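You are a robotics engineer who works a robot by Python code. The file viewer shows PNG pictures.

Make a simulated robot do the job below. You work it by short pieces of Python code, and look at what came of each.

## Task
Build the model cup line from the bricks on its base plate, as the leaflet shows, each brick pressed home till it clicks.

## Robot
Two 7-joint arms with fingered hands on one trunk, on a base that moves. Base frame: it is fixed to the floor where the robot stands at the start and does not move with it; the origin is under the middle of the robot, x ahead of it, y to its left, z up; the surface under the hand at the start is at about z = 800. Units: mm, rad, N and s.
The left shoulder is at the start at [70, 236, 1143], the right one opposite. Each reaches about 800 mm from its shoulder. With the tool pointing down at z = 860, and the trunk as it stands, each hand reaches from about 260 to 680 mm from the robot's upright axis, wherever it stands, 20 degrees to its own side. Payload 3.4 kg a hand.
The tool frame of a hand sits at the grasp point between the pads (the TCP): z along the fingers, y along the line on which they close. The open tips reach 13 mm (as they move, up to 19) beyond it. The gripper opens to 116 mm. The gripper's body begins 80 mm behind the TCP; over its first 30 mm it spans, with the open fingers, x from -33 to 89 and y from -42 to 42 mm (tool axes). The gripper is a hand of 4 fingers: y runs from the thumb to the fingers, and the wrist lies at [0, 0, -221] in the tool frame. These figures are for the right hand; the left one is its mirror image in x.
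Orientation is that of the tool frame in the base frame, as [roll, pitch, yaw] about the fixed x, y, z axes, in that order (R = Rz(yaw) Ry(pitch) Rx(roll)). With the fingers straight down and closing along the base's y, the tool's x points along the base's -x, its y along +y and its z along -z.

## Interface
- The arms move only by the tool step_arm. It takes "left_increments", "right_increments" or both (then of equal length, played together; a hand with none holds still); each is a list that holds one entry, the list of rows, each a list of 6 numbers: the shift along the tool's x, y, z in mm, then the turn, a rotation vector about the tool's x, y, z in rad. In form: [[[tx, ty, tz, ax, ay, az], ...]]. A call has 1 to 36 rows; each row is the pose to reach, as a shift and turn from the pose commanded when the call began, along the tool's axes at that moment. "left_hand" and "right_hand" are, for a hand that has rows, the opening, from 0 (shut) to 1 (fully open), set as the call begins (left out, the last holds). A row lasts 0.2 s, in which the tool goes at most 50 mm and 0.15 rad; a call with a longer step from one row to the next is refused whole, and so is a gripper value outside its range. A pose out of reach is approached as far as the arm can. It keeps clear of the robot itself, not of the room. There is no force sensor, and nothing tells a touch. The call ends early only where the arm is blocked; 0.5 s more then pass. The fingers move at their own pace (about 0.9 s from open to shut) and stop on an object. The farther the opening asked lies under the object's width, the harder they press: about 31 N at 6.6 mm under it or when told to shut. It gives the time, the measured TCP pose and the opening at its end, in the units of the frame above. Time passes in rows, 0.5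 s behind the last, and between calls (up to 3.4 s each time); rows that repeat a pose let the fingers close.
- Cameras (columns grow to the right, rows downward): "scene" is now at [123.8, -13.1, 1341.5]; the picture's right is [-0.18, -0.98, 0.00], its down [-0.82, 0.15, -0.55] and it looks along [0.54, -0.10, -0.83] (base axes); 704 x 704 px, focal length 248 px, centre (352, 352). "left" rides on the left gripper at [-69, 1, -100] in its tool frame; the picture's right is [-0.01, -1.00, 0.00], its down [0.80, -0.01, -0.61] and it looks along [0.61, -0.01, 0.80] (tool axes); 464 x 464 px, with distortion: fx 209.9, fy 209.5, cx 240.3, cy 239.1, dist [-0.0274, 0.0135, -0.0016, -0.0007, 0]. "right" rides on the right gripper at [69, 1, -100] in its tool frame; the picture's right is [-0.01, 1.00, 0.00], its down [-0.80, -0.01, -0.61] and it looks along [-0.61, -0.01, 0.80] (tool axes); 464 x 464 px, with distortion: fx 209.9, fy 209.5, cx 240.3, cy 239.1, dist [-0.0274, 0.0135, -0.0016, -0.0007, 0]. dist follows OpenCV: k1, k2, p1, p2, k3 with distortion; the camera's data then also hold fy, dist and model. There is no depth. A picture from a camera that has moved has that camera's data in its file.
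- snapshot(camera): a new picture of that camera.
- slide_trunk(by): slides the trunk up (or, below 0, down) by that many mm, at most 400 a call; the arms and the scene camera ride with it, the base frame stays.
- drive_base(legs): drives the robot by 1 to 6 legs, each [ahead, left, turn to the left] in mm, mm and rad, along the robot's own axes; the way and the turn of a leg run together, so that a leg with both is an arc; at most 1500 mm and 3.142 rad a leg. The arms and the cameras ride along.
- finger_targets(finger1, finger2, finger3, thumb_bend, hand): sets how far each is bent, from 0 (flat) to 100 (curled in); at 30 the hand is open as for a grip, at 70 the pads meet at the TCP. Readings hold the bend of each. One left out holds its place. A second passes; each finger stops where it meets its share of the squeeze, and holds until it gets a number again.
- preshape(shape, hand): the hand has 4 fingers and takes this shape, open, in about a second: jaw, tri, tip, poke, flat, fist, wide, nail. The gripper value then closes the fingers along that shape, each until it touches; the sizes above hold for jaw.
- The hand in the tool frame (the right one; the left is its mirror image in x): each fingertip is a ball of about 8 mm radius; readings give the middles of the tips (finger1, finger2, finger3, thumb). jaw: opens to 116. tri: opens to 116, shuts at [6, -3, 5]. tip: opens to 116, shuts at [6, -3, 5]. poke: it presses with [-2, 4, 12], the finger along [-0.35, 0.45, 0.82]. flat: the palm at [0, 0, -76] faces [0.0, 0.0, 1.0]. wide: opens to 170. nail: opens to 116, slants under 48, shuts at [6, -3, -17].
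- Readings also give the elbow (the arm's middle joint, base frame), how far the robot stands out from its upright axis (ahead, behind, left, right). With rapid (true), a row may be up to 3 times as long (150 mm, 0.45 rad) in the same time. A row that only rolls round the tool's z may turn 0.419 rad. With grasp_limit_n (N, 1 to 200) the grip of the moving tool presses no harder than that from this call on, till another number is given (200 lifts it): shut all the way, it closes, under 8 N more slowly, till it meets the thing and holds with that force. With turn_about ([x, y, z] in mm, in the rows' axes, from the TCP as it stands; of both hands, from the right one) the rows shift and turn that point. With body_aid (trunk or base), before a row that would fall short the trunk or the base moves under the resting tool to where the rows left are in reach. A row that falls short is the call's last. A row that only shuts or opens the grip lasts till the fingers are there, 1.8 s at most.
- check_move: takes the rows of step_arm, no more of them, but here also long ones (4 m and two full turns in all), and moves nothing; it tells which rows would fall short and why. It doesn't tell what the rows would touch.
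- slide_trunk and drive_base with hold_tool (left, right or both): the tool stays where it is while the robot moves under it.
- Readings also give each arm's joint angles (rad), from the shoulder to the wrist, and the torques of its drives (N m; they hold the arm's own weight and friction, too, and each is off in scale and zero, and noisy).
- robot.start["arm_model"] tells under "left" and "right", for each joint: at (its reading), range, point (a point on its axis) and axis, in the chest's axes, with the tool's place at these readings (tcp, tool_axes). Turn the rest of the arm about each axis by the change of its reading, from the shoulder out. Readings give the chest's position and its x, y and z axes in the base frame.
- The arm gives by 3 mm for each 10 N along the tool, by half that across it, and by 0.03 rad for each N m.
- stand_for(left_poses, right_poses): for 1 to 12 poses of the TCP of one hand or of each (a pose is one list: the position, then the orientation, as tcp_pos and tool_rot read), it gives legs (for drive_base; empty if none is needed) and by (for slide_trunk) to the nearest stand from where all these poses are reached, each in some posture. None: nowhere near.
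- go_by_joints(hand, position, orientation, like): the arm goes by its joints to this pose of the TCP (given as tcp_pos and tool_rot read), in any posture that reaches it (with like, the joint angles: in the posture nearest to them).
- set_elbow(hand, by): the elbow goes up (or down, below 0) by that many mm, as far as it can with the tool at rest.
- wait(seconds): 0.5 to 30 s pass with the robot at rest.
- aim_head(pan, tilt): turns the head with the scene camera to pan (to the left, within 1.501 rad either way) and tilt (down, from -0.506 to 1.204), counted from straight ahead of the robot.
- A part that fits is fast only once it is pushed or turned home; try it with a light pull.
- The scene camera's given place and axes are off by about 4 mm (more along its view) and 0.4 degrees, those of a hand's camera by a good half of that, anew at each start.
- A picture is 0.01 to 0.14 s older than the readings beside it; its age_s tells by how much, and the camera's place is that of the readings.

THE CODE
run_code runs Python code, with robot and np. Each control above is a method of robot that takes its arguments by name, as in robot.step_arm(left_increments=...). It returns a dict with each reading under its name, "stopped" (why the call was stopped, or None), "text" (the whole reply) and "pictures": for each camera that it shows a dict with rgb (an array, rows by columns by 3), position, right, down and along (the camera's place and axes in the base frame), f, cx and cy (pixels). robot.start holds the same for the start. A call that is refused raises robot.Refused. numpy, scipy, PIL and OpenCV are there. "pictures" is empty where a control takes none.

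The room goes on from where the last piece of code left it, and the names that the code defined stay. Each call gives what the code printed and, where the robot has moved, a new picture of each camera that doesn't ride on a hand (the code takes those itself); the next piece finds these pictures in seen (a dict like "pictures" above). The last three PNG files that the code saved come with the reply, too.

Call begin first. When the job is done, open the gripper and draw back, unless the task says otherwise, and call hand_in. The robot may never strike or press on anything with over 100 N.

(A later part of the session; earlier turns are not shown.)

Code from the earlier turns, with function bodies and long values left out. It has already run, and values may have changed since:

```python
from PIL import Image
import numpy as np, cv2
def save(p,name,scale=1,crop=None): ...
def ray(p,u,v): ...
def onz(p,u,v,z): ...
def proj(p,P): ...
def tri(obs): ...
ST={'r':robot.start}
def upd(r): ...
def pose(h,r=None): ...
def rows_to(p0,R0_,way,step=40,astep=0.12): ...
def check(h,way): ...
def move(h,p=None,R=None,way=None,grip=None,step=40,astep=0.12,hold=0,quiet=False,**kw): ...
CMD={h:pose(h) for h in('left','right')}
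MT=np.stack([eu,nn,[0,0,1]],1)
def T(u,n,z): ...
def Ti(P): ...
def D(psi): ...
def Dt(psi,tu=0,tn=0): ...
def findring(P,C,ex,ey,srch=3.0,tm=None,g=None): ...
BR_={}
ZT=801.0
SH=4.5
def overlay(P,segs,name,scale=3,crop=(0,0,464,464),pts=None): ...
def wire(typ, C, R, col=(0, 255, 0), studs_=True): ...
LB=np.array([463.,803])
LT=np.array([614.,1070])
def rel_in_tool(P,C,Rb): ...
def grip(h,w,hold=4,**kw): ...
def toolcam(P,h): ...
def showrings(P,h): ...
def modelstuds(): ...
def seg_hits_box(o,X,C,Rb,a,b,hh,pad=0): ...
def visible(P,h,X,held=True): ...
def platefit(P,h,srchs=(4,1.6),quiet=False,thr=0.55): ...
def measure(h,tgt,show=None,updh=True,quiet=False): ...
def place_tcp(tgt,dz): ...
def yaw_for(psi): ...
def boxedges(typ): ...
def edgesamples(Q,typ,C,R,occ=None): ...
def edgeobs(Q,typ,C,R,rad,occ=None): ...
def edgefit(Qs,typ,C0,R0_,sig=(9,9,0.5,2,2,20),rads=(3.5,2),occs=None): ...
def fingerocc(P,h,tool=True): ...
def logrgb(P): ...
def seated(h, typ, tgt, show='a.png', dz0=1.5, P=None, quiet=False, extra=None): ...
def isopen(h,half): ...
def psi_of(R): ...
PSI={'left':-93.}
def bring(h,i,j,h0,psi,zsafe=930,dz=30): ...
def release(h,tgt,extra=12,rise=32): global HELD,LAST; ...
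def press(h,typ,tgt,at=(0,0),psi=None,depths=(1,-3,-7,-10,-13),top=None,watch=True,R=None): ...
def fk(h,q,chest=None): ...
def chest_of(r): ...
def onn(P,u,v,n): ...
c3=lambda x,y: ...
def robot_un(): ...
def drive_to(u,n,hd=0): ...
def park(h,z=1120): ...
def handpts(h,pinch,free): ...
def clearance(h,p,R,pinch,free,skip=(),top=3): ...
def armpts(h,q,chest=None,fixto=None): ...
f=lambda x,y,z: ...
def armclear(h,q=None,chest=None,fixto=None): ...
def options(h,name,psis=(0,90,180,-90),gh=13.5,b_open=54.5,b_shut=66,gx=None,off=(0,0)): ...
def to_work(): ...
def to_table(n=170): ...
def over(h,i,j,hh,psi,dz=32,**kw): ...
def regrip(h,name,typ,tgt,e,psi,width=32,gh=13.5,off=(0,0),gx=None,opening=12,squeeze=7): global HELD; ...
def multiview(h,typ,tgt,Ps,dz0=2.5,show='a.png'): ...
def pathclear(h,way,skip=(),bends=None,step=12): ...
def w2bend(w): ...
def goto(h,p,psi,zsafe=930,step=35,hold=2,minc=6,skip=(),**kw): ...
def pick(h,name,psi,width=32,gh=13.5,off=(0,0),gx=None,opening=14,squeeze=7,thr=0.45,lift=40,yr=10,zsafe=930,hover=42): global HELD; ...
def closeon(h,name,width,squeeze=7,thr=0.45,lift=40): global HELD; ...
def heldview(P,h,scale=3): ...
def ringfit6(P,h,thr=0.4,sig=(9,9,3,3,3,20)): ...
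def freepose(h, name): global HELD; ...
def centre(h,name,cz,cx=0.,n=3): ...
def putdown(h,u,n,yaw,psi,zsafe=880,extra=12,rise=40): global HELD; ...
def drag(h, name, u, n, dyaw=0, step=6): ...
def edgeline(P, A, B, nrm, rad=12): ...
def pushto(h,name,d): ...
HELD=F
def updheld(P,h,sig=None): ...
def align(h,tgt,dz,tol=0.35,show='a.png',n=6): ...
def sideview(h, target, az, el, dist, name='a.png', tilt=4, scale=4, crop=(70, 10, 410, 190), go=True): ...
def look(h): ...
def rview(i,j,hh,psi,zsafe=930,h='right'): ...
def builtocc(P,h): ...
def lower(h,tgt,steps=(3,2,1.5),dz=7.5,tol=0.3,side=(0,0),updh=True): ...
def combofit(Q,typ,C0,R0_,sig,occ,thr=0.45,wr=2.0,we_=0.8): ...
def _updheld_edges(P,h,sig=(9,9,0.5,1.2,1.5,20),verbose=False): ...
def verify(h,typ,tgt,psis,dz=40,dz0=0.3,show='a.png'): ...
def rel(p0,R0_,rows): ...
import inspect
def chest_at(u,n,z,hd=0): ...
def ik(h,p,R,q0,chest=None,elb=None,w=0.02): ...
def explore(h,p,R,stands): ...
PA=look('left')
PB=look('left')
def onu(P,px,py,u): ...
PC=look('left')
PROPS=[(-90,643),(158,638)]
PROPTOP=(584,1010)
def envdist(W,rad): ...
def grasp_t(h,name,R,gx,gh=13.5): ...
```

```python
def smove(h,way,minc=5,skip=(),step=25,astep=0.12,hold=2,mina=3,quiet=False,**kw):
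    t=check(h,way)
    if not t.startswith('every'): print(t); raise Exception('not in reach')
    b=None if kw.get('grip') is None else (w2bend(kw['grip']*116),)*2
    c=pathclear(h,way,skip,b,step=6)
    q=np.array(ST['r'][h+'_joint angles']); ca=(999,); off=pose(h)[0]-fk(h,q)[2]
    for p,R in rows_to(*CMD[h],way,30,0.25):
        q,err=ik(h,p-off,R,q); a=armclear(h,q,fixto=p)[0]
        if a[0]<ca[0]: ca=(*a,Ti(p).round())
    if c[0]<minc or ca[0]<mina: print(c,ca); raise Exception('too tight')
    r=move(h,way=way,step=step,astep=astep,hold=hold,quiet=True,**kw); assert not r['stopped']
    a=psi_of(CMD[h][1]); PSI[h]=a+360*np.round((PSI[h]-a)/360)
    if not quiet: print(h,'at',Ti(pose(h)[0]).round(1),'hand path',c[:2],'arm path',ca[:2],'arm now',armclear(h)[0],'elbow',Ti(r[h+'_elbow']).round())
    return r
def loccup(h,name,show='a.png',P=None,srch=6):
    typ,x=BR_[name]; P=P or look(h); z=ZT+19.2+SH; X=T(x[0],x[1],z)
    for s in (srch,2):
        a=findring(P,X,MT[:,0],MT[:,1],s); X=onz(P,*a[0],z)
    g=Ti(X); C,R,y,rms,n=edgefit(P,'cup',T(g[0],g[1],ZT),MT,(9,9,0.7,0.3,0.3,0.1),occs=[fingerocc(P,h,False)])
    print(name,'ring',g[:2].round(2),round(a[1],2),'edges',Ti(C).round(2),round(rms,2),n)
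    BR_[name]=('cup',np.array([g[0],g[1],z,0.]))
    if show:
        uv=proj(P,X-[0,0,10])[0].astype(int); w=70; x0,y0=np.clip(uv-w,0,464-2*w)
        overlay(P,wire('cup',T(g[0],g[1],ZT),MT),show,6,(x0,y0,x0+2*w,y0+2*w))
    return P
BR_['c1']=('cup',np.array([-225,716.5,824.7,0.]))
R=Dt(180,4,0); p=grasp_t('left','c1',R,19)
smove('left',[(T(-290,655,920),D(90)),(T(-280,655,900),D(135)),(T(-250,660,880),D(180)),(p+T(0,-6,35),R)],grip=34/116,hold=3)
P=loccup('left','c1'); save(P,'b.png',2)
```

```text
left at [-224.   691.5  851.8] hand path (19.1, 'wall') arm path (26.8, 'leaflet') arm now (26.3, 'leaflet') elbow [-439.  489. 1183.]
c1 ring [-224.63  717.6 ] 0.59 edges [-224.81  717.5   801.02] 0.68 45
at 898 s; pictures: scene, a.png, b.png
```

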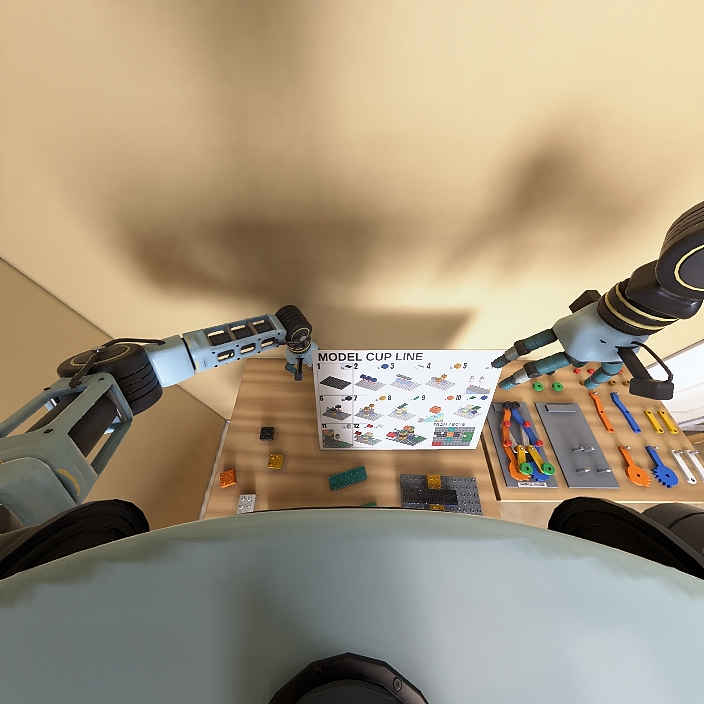

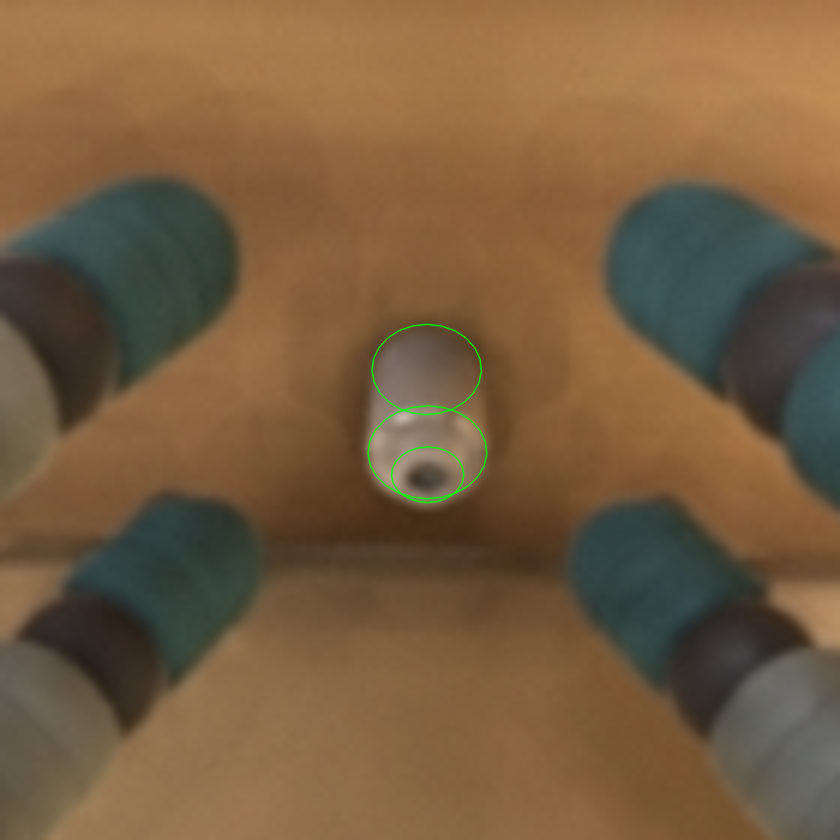

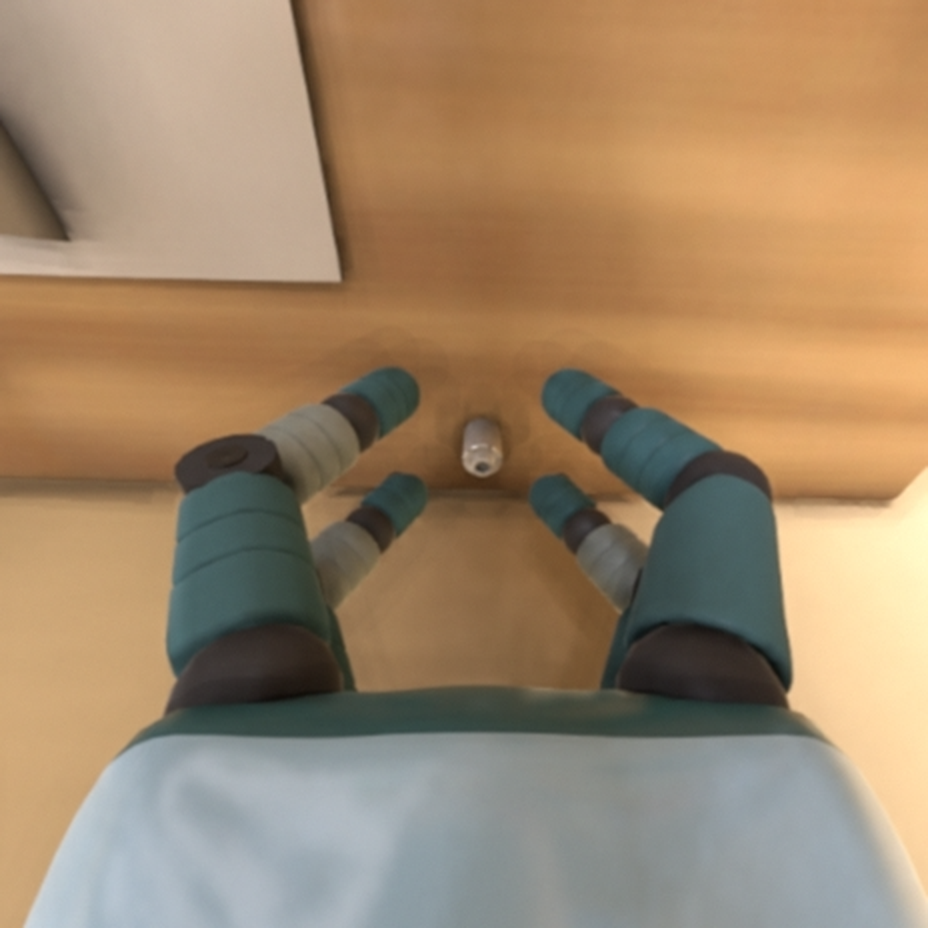

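```python
def cupdown(h,name,R,gx,gh=14.5,tol=0.5,minc=3):
    p=grasp_t(h,name,R,gx,gh); bias=CMD[h][0]-pose(h)[0]
    smove(h,[(p+bias+[0,0,14],R),(p+bias+[0,0,4],R)],step=8,hold=3,skip=(name,),minc=minc)
    for it in range(5):
        P=loccup(h,name,srch=3); p=grasp_t(h,name,R,gx,gh); e=p-P['tcp'][0]; print('  off',(R.T@e).round(2))
        if np.abs(e[:2]).max()<tol and abs(e[2])<0.8 or it==4: break
        move(h,CMD[h][0]+e*[.9,.9,0.9],hold=3,step=4,quiet=True)
    return P
def cuphold(h,name,P=None):
    global HELD
    P=P or look(h); x=BR_[name][1]; c,Rh=rel_in_tool(P,T(x[0],x[1],ZT),MT)
    HELD=dict(name=name,typ='cup',c=c,R=Rh,Rp=Rh.copy(),zp=c[2],width=16,hand=h); print('in hand',c.round(2))
P=cupdown('left','c1',R,19)
grip('left',19,hold=3); grip('left',14,hold=3); grip('left',10,hold=3); P=look('left'); cuphold('left','c1',P)
move('left',CMD['left'][0]+[0,0,6],step=3,quiet=True); r=move('left',CMD['left'][0]+T(0,-5,14),step=7,hold=2,quiet=True); print(r['left_fingertips'])
P2=look('left')
Image.fromarray(np.hstack([heldview(P,'left',3),heldview(P2,'left',3)])).save('b.png')
```

```text
left at [-224.5  698.6  822.9] hand path (12.3, 'wall') arm path (27.2, 'wall') arm now (26.4, 'wall') elbow [-424.  488. 1170.]
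c1 ring [-224.11  717.35] 0.6 edges [-224.2   717.6   800.98] 0.58 44
  off [-0.8   0.42  3.69]
c1 ring [-224.97  718.72] 0.54 edges [-225.19  718.68  801.02] 0.53 43
  off [-0.18  0.53  1.23]
c1 ring [-223.96  717.08] 0.58 edges [-223.98  717.48  800.87] 0.42 43
  off [-0.8  -0.29  0.18]
c1 ring [-223.05  715.78] 0.52 edges [-223.05  715.99  800.93] 0.65 45
  off [ 0.31  0.1  -0.54]
grip 19 -> 19.4 [[-19.7, 17.5, 3.5], [19.0, 18.4, 5.2], [19.1, -18.1, 5.6], [-18.8, -17.4, 3.9]] z 818.6
grip 14 -> 14.0 [[-19.8, 14.5, 5.6], [18.5, 14.7, 4.8], [19.1, -15.1, 4.3], [-19.7, -14.4, 4.6]] z 818.6
grip 10 -> 10.0 [[-19.6, 12.5, 5.4], [18.8, 14.0, 4.9], [19.2, -14.1, 5.5], [-18.7, -13.3, 5.1]] z 818.6
in hand [18.37  0.17 18.85]
[[-19.6, 12.5, 5.4], [18.8, 14.0, 4.9], [19.5, -13.5, 5.1], [-18.7, -13.3, 5.1]]
at 910 s; pictures: scene, a.png, b.png
```

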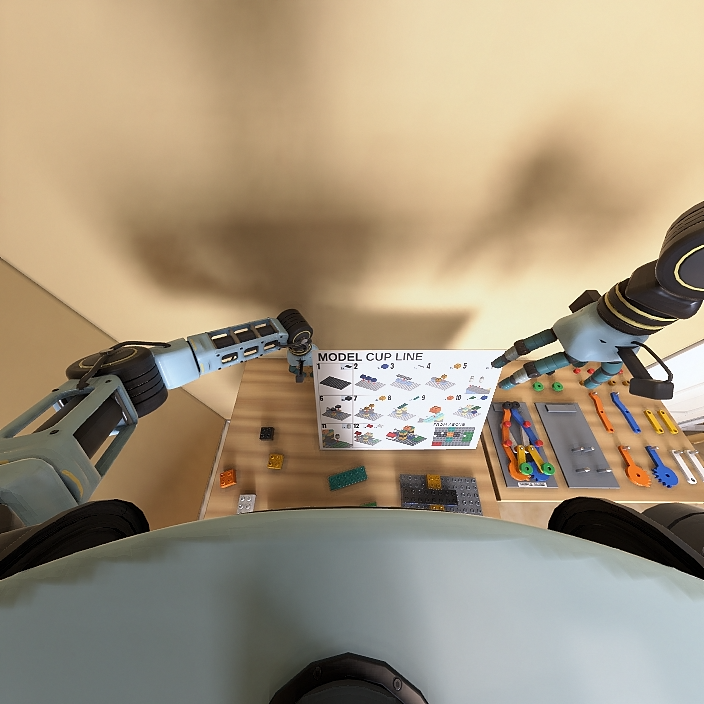

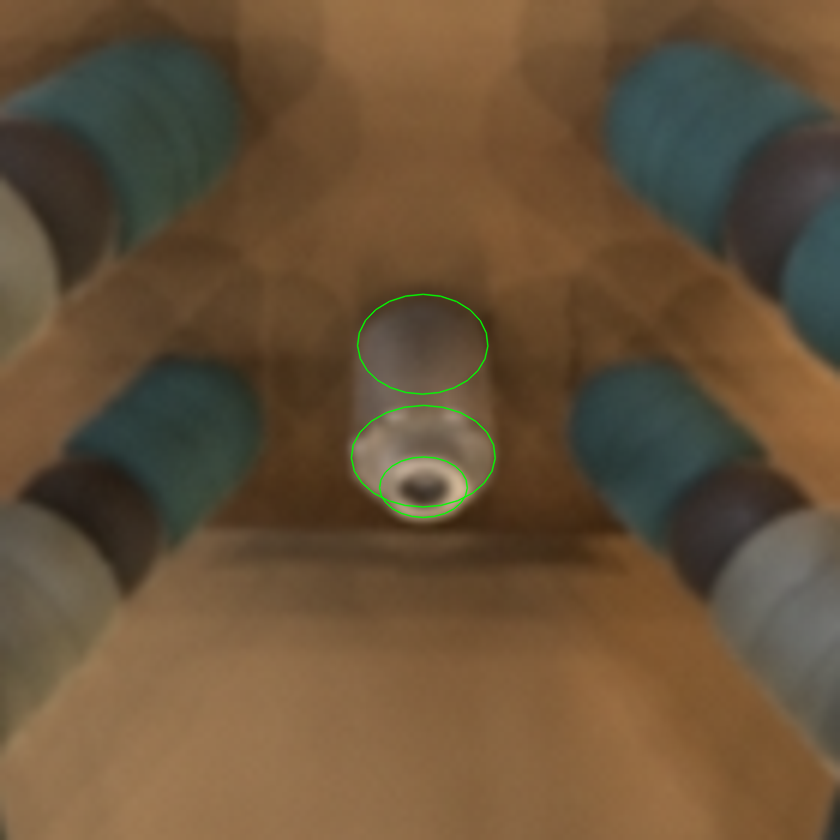

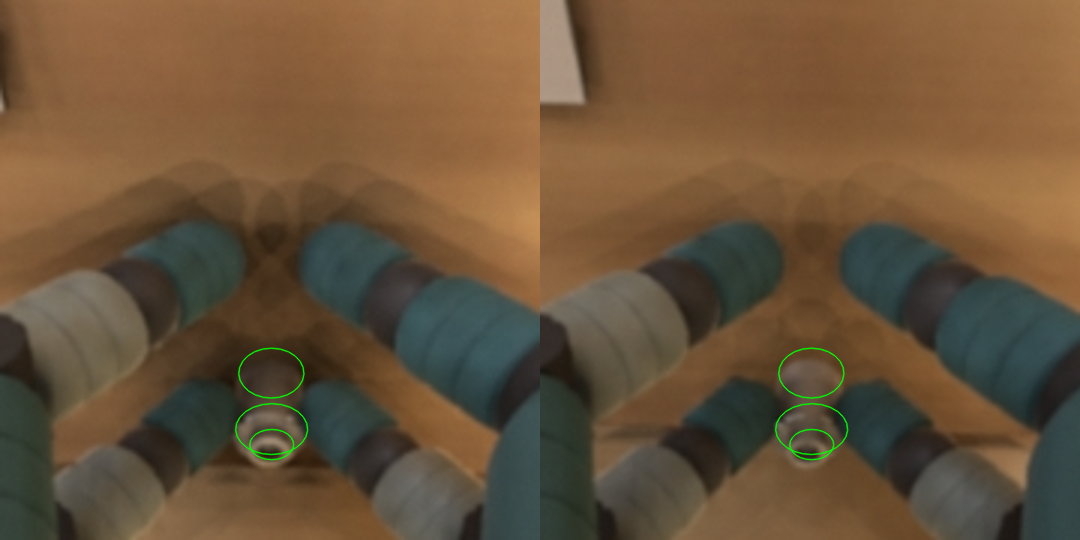

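```python
def cupfit(h,P=None,sig=(9,9,0.5,4,4,0.01),upd_=True,show=None):
    P=P or look(h); Q=toolcam(P,h)
    C,Rb,x,rms,k=combofit(Q,'cup',HELD['c'],HELD['R'],sig,fingerocc(P,h),thr=0.35)
    print('  cup in hand',C.round(2),'change',x.round(1),'rms',round(rms,2),k,'tilt in room',np.degrees(Ti(P['tcp'][1]@Rb[:,2])[:2]).round(1))
    if upd_: HELD['c'],HELD['R']=C,Rb
    if show: Image.fromarray(heldview(P,h,5)).save(show)
    return P
cupfit('left',P,upd_=False); cupfit('left',P2)
R=CMD['left'][1]
smove('left',[(T(-255,680,870),R),(T(-275,600,880),R),(T(-275,450,880),R),(T(-205,370,870),R)],step=20,hold=3)
cupfit('left',show='a.png')
```

```text
cup in hand [21.07  0.61 19.05] change [ 0.4  2.7 -0.   0.4  0.3 -0.  -0.2] rms 0.19 1 tilt in room [ 0.3 -0.4]
  cup in hand [21.99  0.53 19.1 ] change [ 0.4  3.6 -0.   1.7  1.7 -0.  -0. ] rms 0.18 1 tilt in room [ 1.7 -1.8]
left hand would fall short: row 4 (row 4: joint 5, 7 at its end (1 is at the shoulder); short by 14.0 mm and 0.017 rad; another posture of the arm reaches the last pose; with body_aid the robot looks for a place from which the rows are in reach)
left fingertips at the last pose, as now bent (base frame): [[396.0, 62.0, 863.0], [431.0, 48.0, 865.0], [440.0, 73.0, 865.0], [405.0, 86.0, 863.0]]
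Traceback (most recent call last):
  File "code120", line 10, in <module>
    smove('left',[(T(-255,680,870),R),(T(-275,600,880),R),(T(-275,450,880),R),(T(-205,370,870),R)],step=20,hold=3)
    ~~~~~^^^^^^^^^^^^^^^^^^^^^^^^^^^^^^^^^^^^^^^^^^^^^^^^^^^^^^^^^^^^^^^^^^^^^^^^^^^^^^^^^^^^^^^^^^^^^^^^^^^^^^^^^
  File "code118", line 3, in smove
    if not t.startswith('every'): print(t); raise Exception('not in reach')
                                            ^^^^^^^^^^^^^^^^^^^^^^^^^^^^^^^
Exception: not in reach
at 910 s; pictures: scene
```

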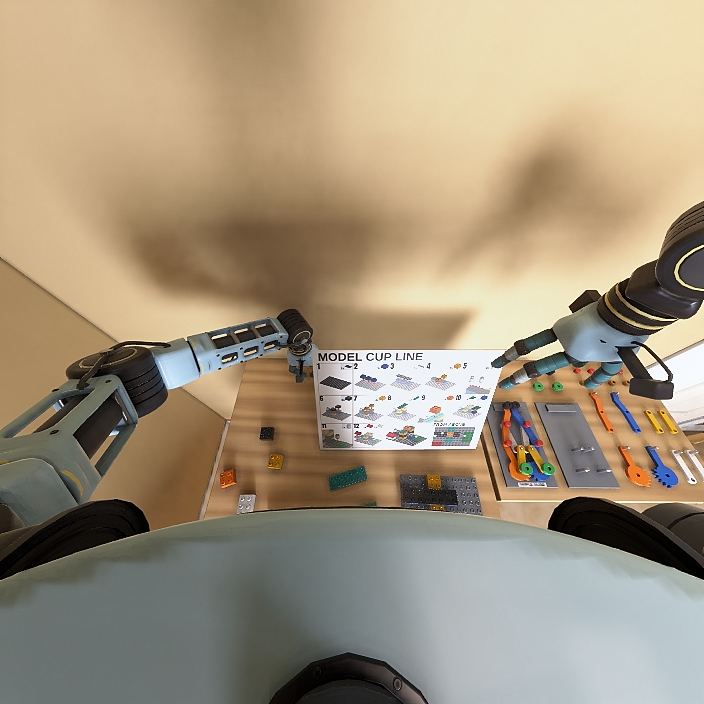

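```python
cupfit('left')
smove('left',[(T(-255,680,860),R),(T(-275,590,860),R)],step=20,hold=2)
P3=cupfit('left',show='a.png'); print(ST['r']['left_fingertips'],ST['r']['left_joint angles'])
```

```text
cup in hand [22.01  0.52 19.12] change [-0.   0.  -0.   0.2  0.  -0.   0. ] rms 0.18 1 tilt in room [ 1.7 -1.9]
left at [-273.8  591.2  859. ] hand path (20.4, 'wall') arm path (32.5, 'leaflet') arm now (63.8, 'leaflet') elbow [-519.  433. 1192.]
  cup in hand [22.5   0.57 19.19] change [ 0.1  0.5 -0.1 -0.1 -0.8  0.  -0.2] rms 0.37 1 tilt in room [ 0.9 -1.8]
[[-19.6, 12.5, 5.4], [19.3, 13.2, 5.1], [19.5, -13.5, 5.1], [-18.7, -13.3, 5.1]] [0.911, 0.848, -1.576, 1.873, -2.229, 1.216, 2.731]
at 912 s; pictures: scene, a.png
```

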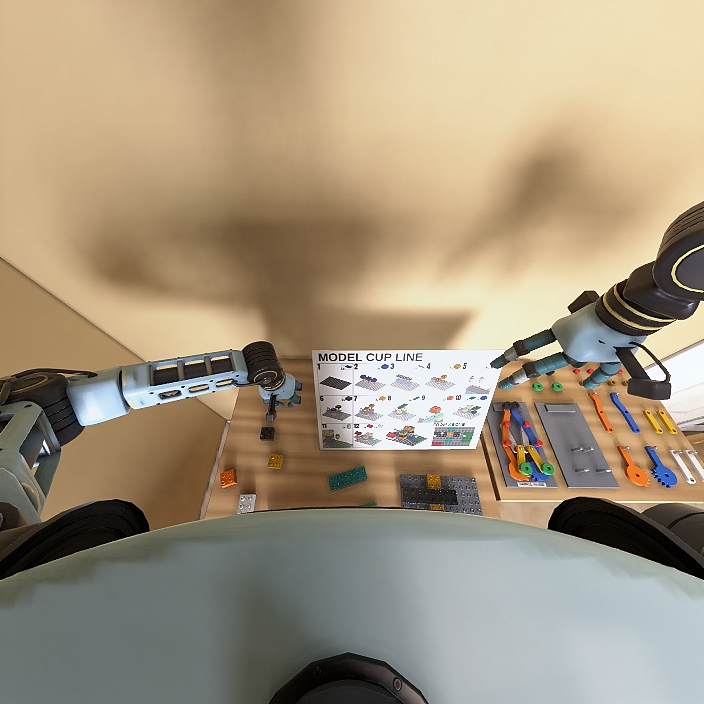

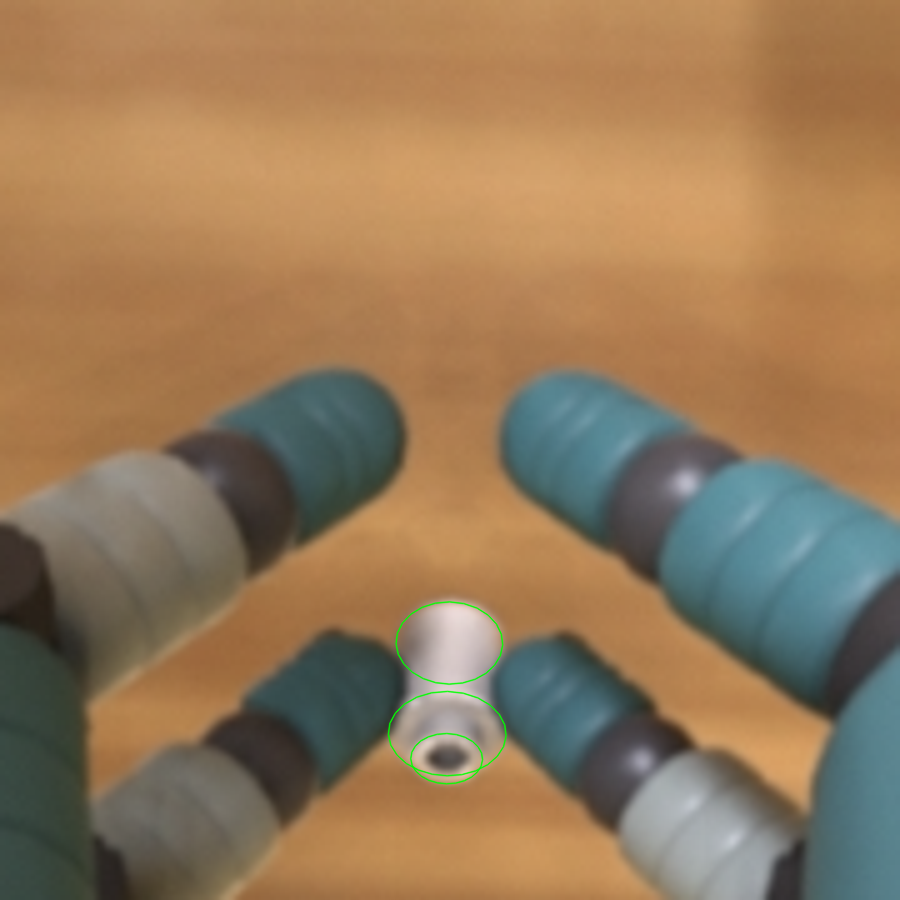

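```python
def cupput(h,extra=0.5,rise=35):
    global HELD
    name=HELD['name']; p,R=pose(h); C=p+R@HELD['c']; dz=C[2]-ZT
    move(h,CMD[h][0]-[0,0,dz-5],step=12,hold=2,quiet=True); p,R=pose(h); C=p+R@HELD['c']
    move(h,CMD[h][0]-[0,0,C[2]-ZT+extra],step=2,hold=2,quiet=True); p,R=pose(h); C=p+R@HELD['c']; print('cup bottom',Ti(C).round(1))
    grip(h,16,hold=2); grip(h,32,hold=3); assert isopen(h,10); HELD={}
    g=Ti(C); BR_[name]=('cup',np.array([g[0],g[1],824.7,0.])); P=loccup(h,name,srch=4)
    move(h,CMD[h][0]+[0,0,rise],step=8,hold=2,quiet=True); return P
P=cupput('left'); print(rel_in_tool(P,T(*BR_['c1'][1][:2],ZT),MT)[0]); P=loccup('left','c1',show='b.png')
```

```text
cup bottom [-273.5  615.3  800.9]
grip 16 -> 16.0 [[-19.3, 16.6, 4.7], [19.3, 13.3, 3.9], [18.8, -14.7, 4.2], [-18.9, -15.8, 5.6]] z 818.5
grip 32 -> 31.5 [[-18.5, 23.6, 4.4], [19.1, 23.7, 4.6], [19.2, -24.2, 3.9], [-18.6, -24.7, 5.0]] z 818.5
c1 ring [-273.52  612.99] 0.72 edges [-273.48  617.47  797.2 ] 0.45 47
[20.172  0.556 18.892]
c1 ring [-273.06  612.45] 0.67 edges [-272.93  614.53  799.78] 0.4 47
at 919 s; pictures: scene, a.png, b.png
```

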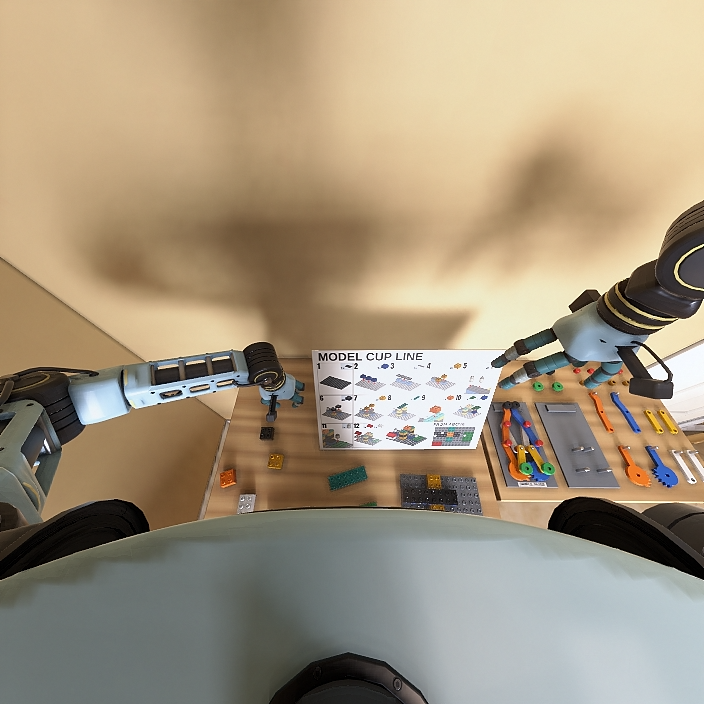

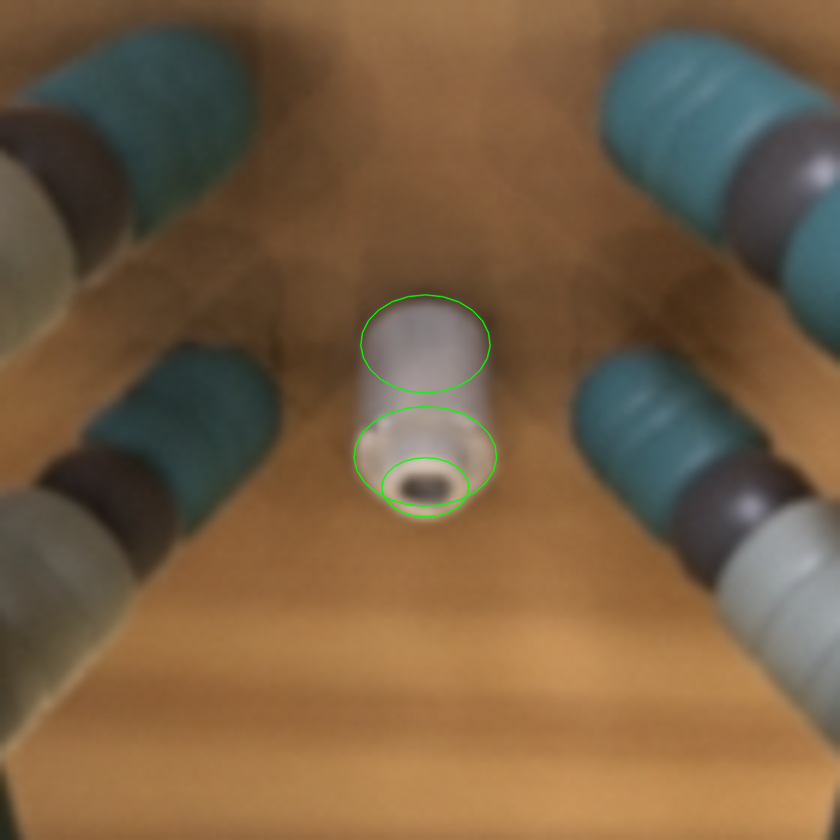

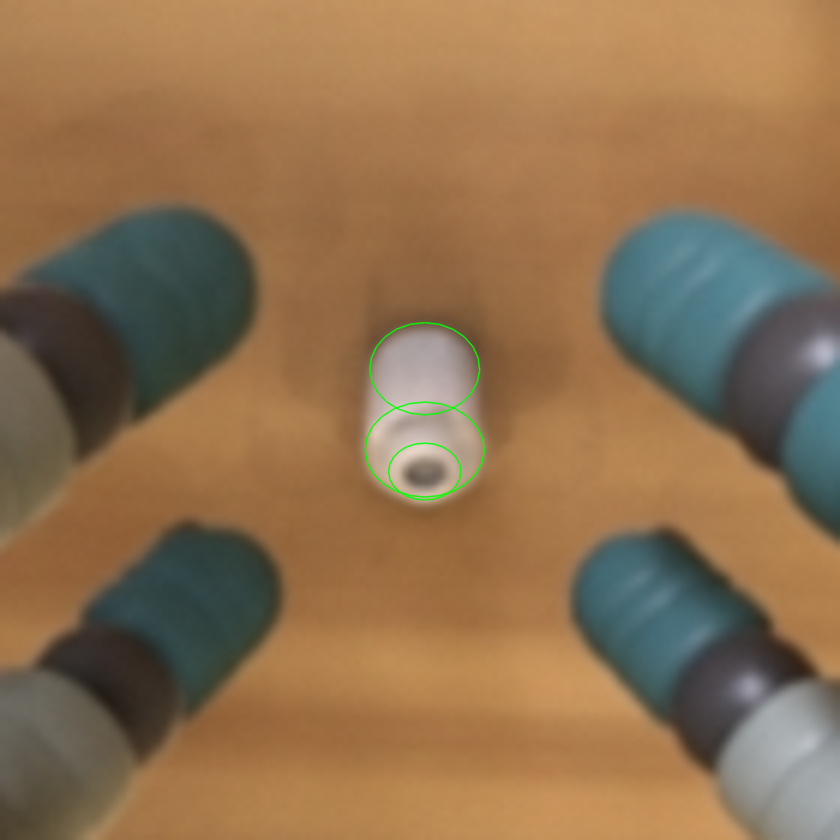

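```python
def cupx(h,P=None):
    # ring of the cup in the tool frame, for the height it had when free
    P=P or look(h); Q=toolcam(P,h); X=HELD['c']+HELD['R']@[0,0,23.7]
    a=findring(Q,X,HELD['R'][:,0],HELD['R'][:,1],4); Y=onz(Q,*a[0],X[2]); return (Y-X).round(2),round(a[1],2),P
R=D(100); p=grasp_t('left','c1',R,-19,14.5)
smove('left',[(CMD['left'][0]+[0,0,10],D(150)),(p+[0,0,35],R)],grip=30/116,hold=3); loccup('left','c1',srch=5)
P=cupdown('left','c1',R,-19); cuphold('left','c1',P); ims=[heldview(P,'left',3)]
for w in (19,15,12):
    grip('left',w,hold=3); d,s,P=cupx('left'); print(d,s); ims.append(heldview(P,'left',3))
Image.fromarray(np.vstack([np.hstack(ims[:2]),np.hstack(ims[2:])])).save('b.png')
```

```text
left at [-253.6  615.5  854. ] hand path (20.5, 'c1') arm path (32.5, 'leaflet') arm now (30.9, 'leaflet') elbow [-489.  473. 1205.]
c1 ring [-274.48  612.2 ] 0.86 edges [-274.24  612.45  800.8 ] 0.36 50
left at [-255.7  616.7  824.9] hand path (27.9, 'leaflet') arm path (33.1, 'leaflet') arm now (31.9, 'leaflet') elbow [-481.  472. 1196.]
c1 ring [-274.2   613.89] 0.86 edges [-273.16  614.    799.71] 0.38 48
  off [ 0.31 -0.42  4.4 ]
c1 ring [-274.09  613.76] 0.86 edges [-273.48  613.73  800.2 ] 0.3 45
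  off [-0.02  0.31  1.6 ]
c1 ring [-274.6   613.21] 0.83 edges [-273.46  613.45  799.21] 0.46 44
  off [-0.82  0.18 -1.9 ]
c1 ring [-273.89  613.97] 0.85 edges [-272.6   614.21  798.75] 0.39 44
  off [0.21 0.13 0.5 ]
in hand [-18.69   0.06  20.09]
grip 19 -> 19.0 [[-18.8, 17.8, 6.1], [19.3, 17.3, 4.4], [19.3, -17.2, 4.7], [-18.9, -18.3, 5.1]] z 821.0
[-0.09 -0.02 -0.  ] 0.77
grip 15 -> 14.0 [[-19.1, 15.2, 4.1], [19.6, 11.9, 4.2], [19.3, -13.5, 4.1], [-19.5, -13.8, 3.7]] z 821.1
[ 0.03  0.89 -0.  ] 0.76
grip 12 -> 10.9 [[-19.2, 14.3, 4.8], [18.6, 9.3, 3.2], [18.4, -9.5, 2.8], [-18.8, -13.4, 4.7]] z 821.3
[-0.18  0.52 -0.  ] 0.71
at 932 s; pictures: scene, a.png, b.png
```

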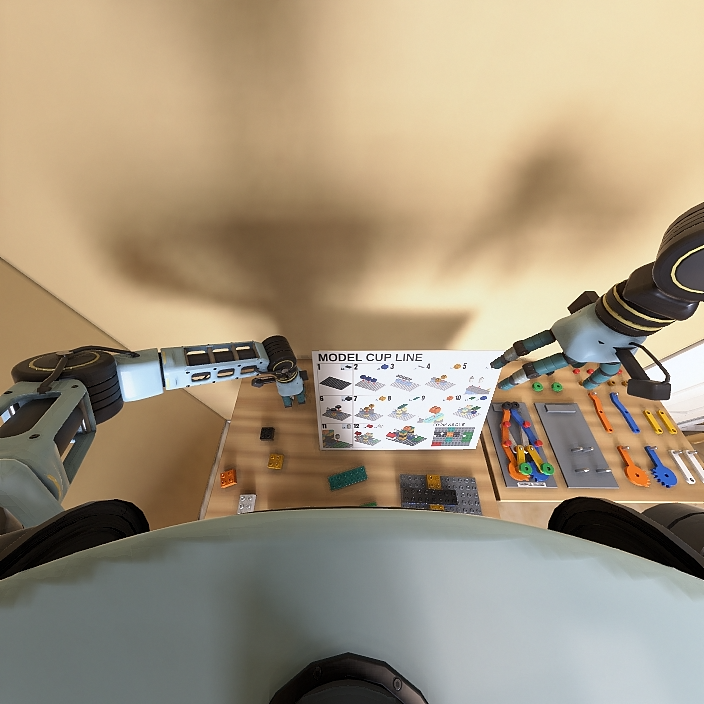

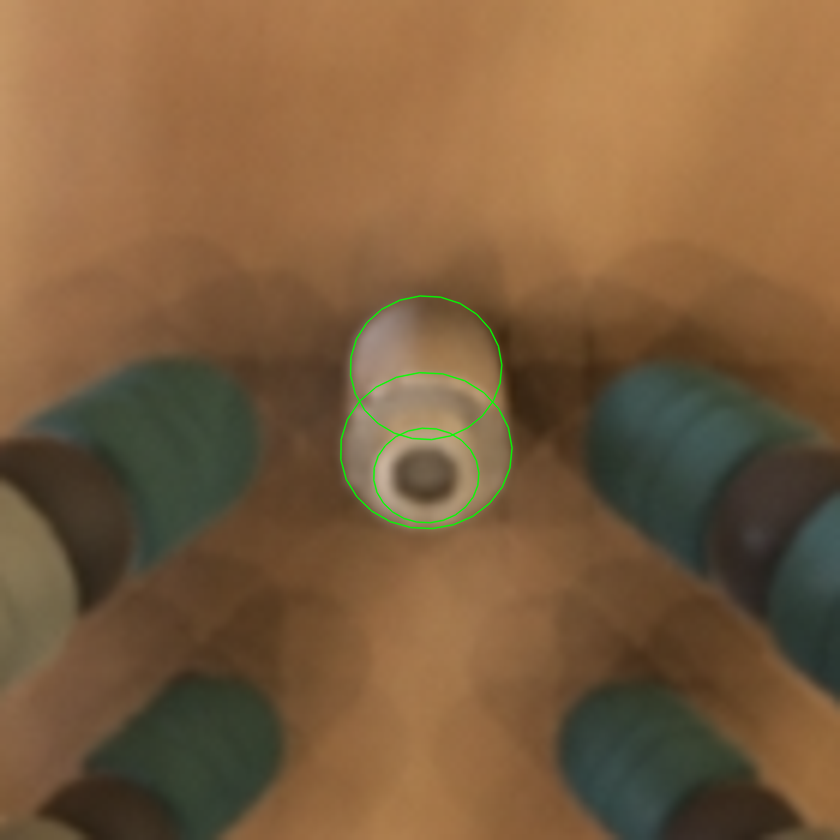

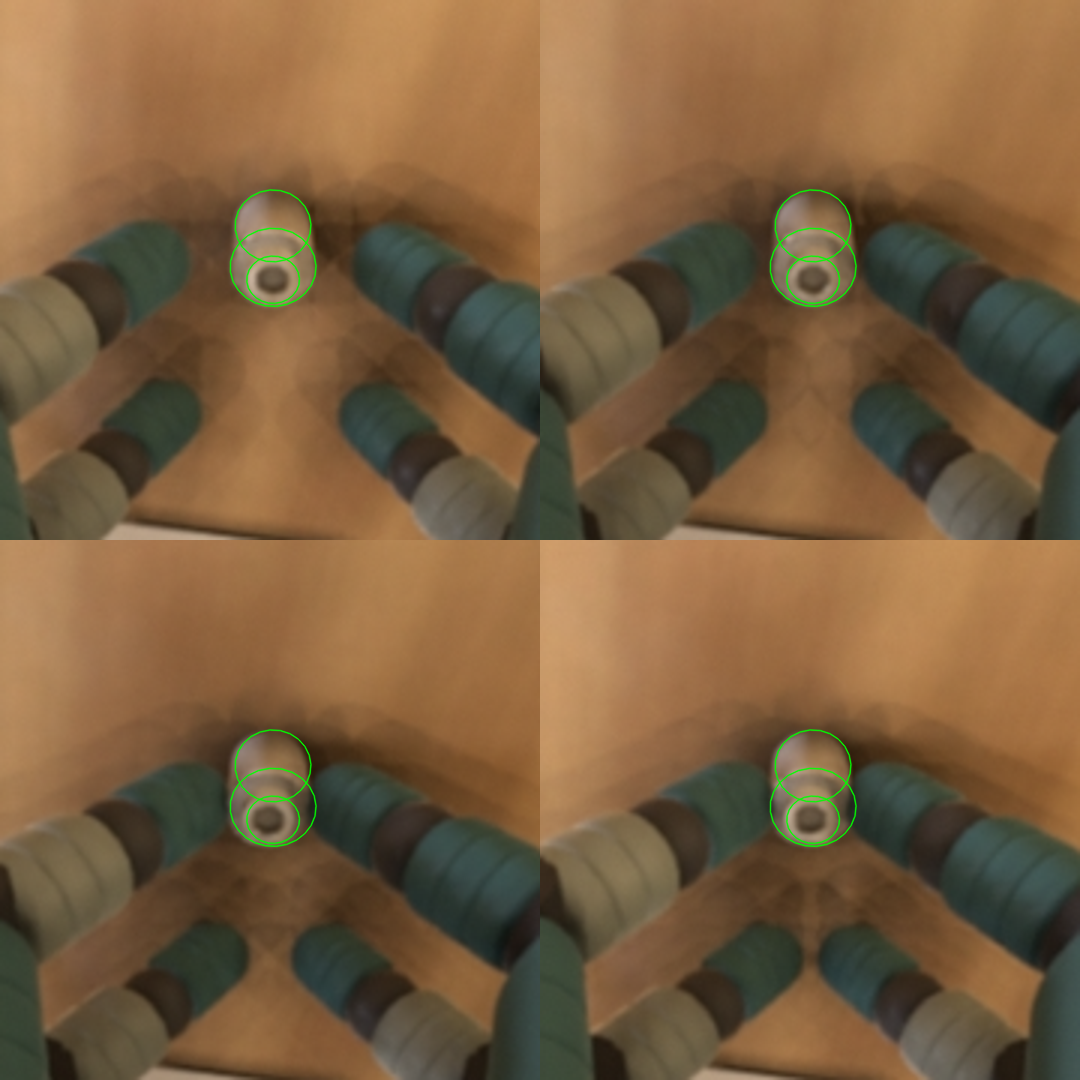

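```python
P=cupfit('left'); move('left',CMD['left'][0]+[0,0,6],step=3,quiet=True); move('left',CMD['left'][0]+[0,0,40],step=12,hold=1,quiet=True); cupfit('left')
smove('left',[(T(-265,470,880),D(100)),(T(-215,400,880),D(100)),(T(-190,385,860),D(100))],step=25,hold=3); cupfit('left')
P=cupput('left')
Q=toolcam(P,'left'); segs=[]
for t in ST['r']['left_fingertips']:
    t=np.array(t); v=t-Q['position']; v/=np.linalg.norm(v); a=np.cross(v,[0,1,0]); a/=np.linalg.norm(a); b=np.cross(v,a)
    segs.append((np.array([t+8*(np.cos(s)*a+np.sin(s)*b) for s in np.linspace(0,6.3,30)]),(255,0,0)))
overlay(Q,segs,'b.png',6,(160,160,320,300))
```

```text
cup in hand [-18.27   0.62  20.18] change [ 0.5 -0.5 -0.1  0.1 -0.8 -0.  -0.4] rms 0.43 1 tilt in room [-0.8 -0.1]
  cup in hand [-18.87   0.94  20.3 ] change [-0.5 -0.4 -0.1  0.2  0.9 -0.  -0.6] rms 0.41 1 tilt in room [ 0.1 -0.2]
left at [-189.2  386.4  860.1] hand path (26.5, 'leaflet') arm path (49.4, 'leaflet') arm now (158.3, 'leaflet') elbow [-479.  440. 1153.]
  cup in hand [-18.62   1.17  20.39] change [ 0.3 -0.2 -0.1 -0.6 -0.8  0.  -0.4] rms 0.25 1 tilt in room [-1.   0.4]
cup bottom [-207.5  381.2  799.9]
grip 16 -> 14.3 [[-18.7, 15.3, 4.8], [18.9, 15.8, 5.4], [19.3, -16.1, 5.1], [-18.4, -15.7, 5.6]] z 818.6
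grip 32 -> 30.2 [[-20.2, 23.8, 5.0], [18.4, 24.5, 5.1], [18.8, -24.2, 4.9], [-19.8, -24.7, 5.0]] z 818.7
c1 ring [-207.71  381.93] 0.87 edges [-205.7   382.24  798.14] 0.36 49
at 945 s; pictures: scene, a.png, b.png
```

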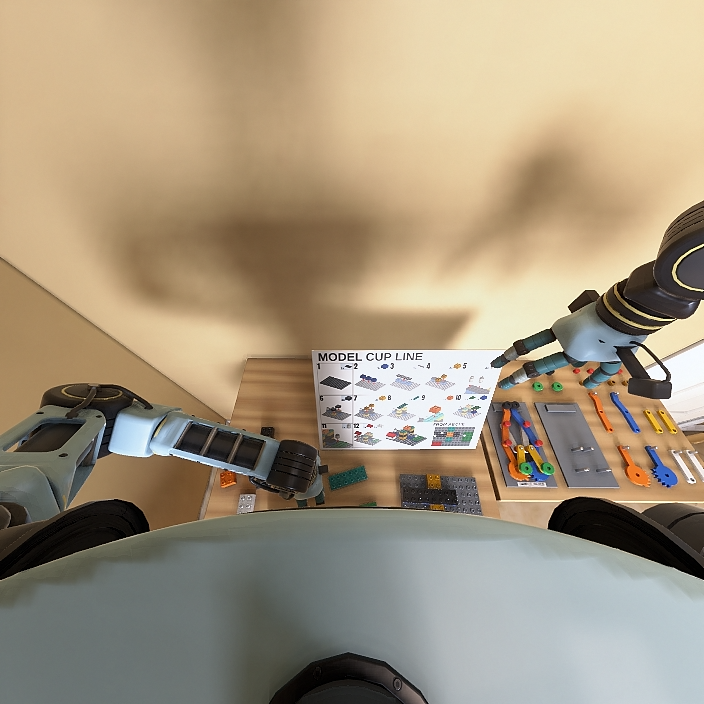

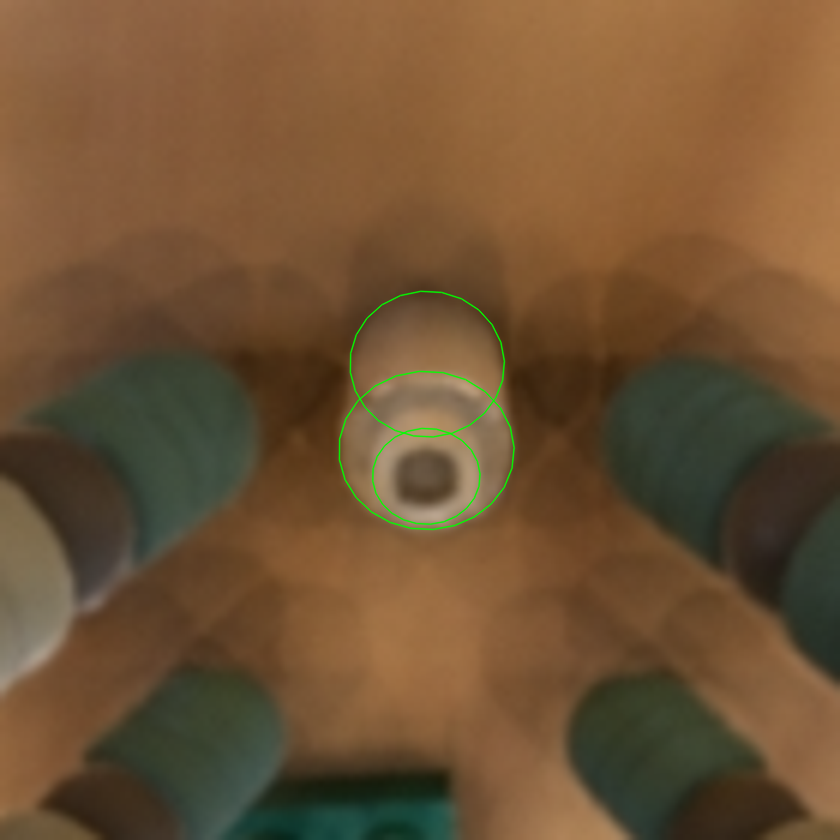

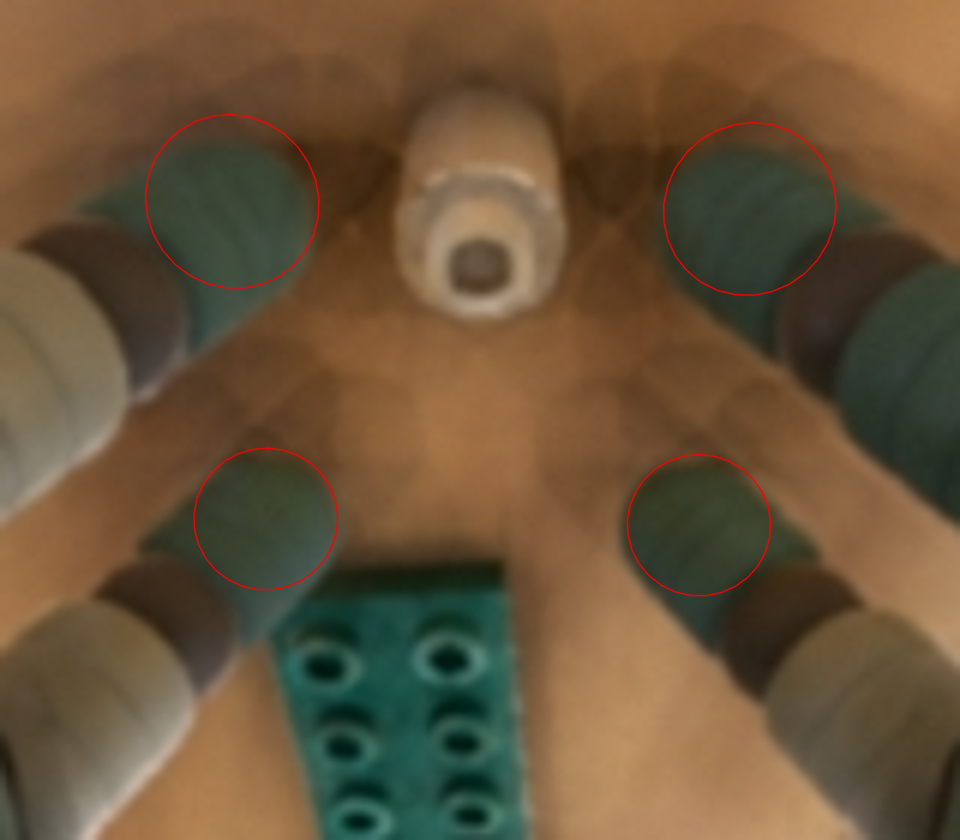

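```python
smove('left',[(T(-230,420,900),D(100)),(T(-280,560,900),D(120))],step=35,quiet=True)
drive_to(-100,245)
print(Ti(pose('left')[0]),ST['r']['chest position'])
BR_['c2']=('cup',np.array([-151.5,716.5,824.7,0.]))
R=Dt(180,4,0); p=grasp_t('left','c2',R,19)
smove('left',[(T(-270,655,890),D(150)),(T(-230,680,860),Dt(180,2,0))],grip=32/116,hold=2)
r=upd(robot.set_elbow(hand='left',by=80)); print(Ti(r['left_elbow']),armclear('left'),r['stopped'],Ti(pose('left')[0]))
P=loccup('left','c2'); p=grasp_t('left','c2',R,19)
q,err=ik('left',p,R,np.array(r['left_joint angles'])); print(err,armclear('left',q,fixto=p),clearance('left',p,R,58,58,('c2',)))
```

```text
robot u,n [-101.  239.] heading -0.3 None
   chest [-101.   244.9   -0. ]
[-284.921  602.471  899.   ] [264.6, 12.8, 1317.3]
left at [-230.7  679.   859. ] hand path (27.1, 'wall') arm path (28.1, 'leaflet') arm now (26.6, 'leaflet') elbow [-471.  511. 1180.]
[-446.975  555.534 1259.7  ] [(26.2, 'leaflet'), (38.2, 'wall'), ('leftwall', 294)] None [-230.272  678.69   859.1  ]
numpy/_core/fromnumeric.py:3860: RuntimeWarning: Mean of empty slice.
  return _methods._mean(a, axis=axis, dtype=dtype,
numpy/_core/_methods.py:144: RuntimeWarning: invalid value encountered in scalar divide
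  ret = ret.dtype.type(ret / rcount)
c2 ring [-150.28  717.6 ] 0.44 edges [-150.28  717.6   801.  ] nan 0
0.025178565852792493 [(7.0, 'leaflet'), (23.2, 'wall'), ('leftwall', 377)] [(10.4, 'wall'), (28.3, 'prop'), (31.7, 'leaflet')]
at 953 s; pictures: scene, a.png
```

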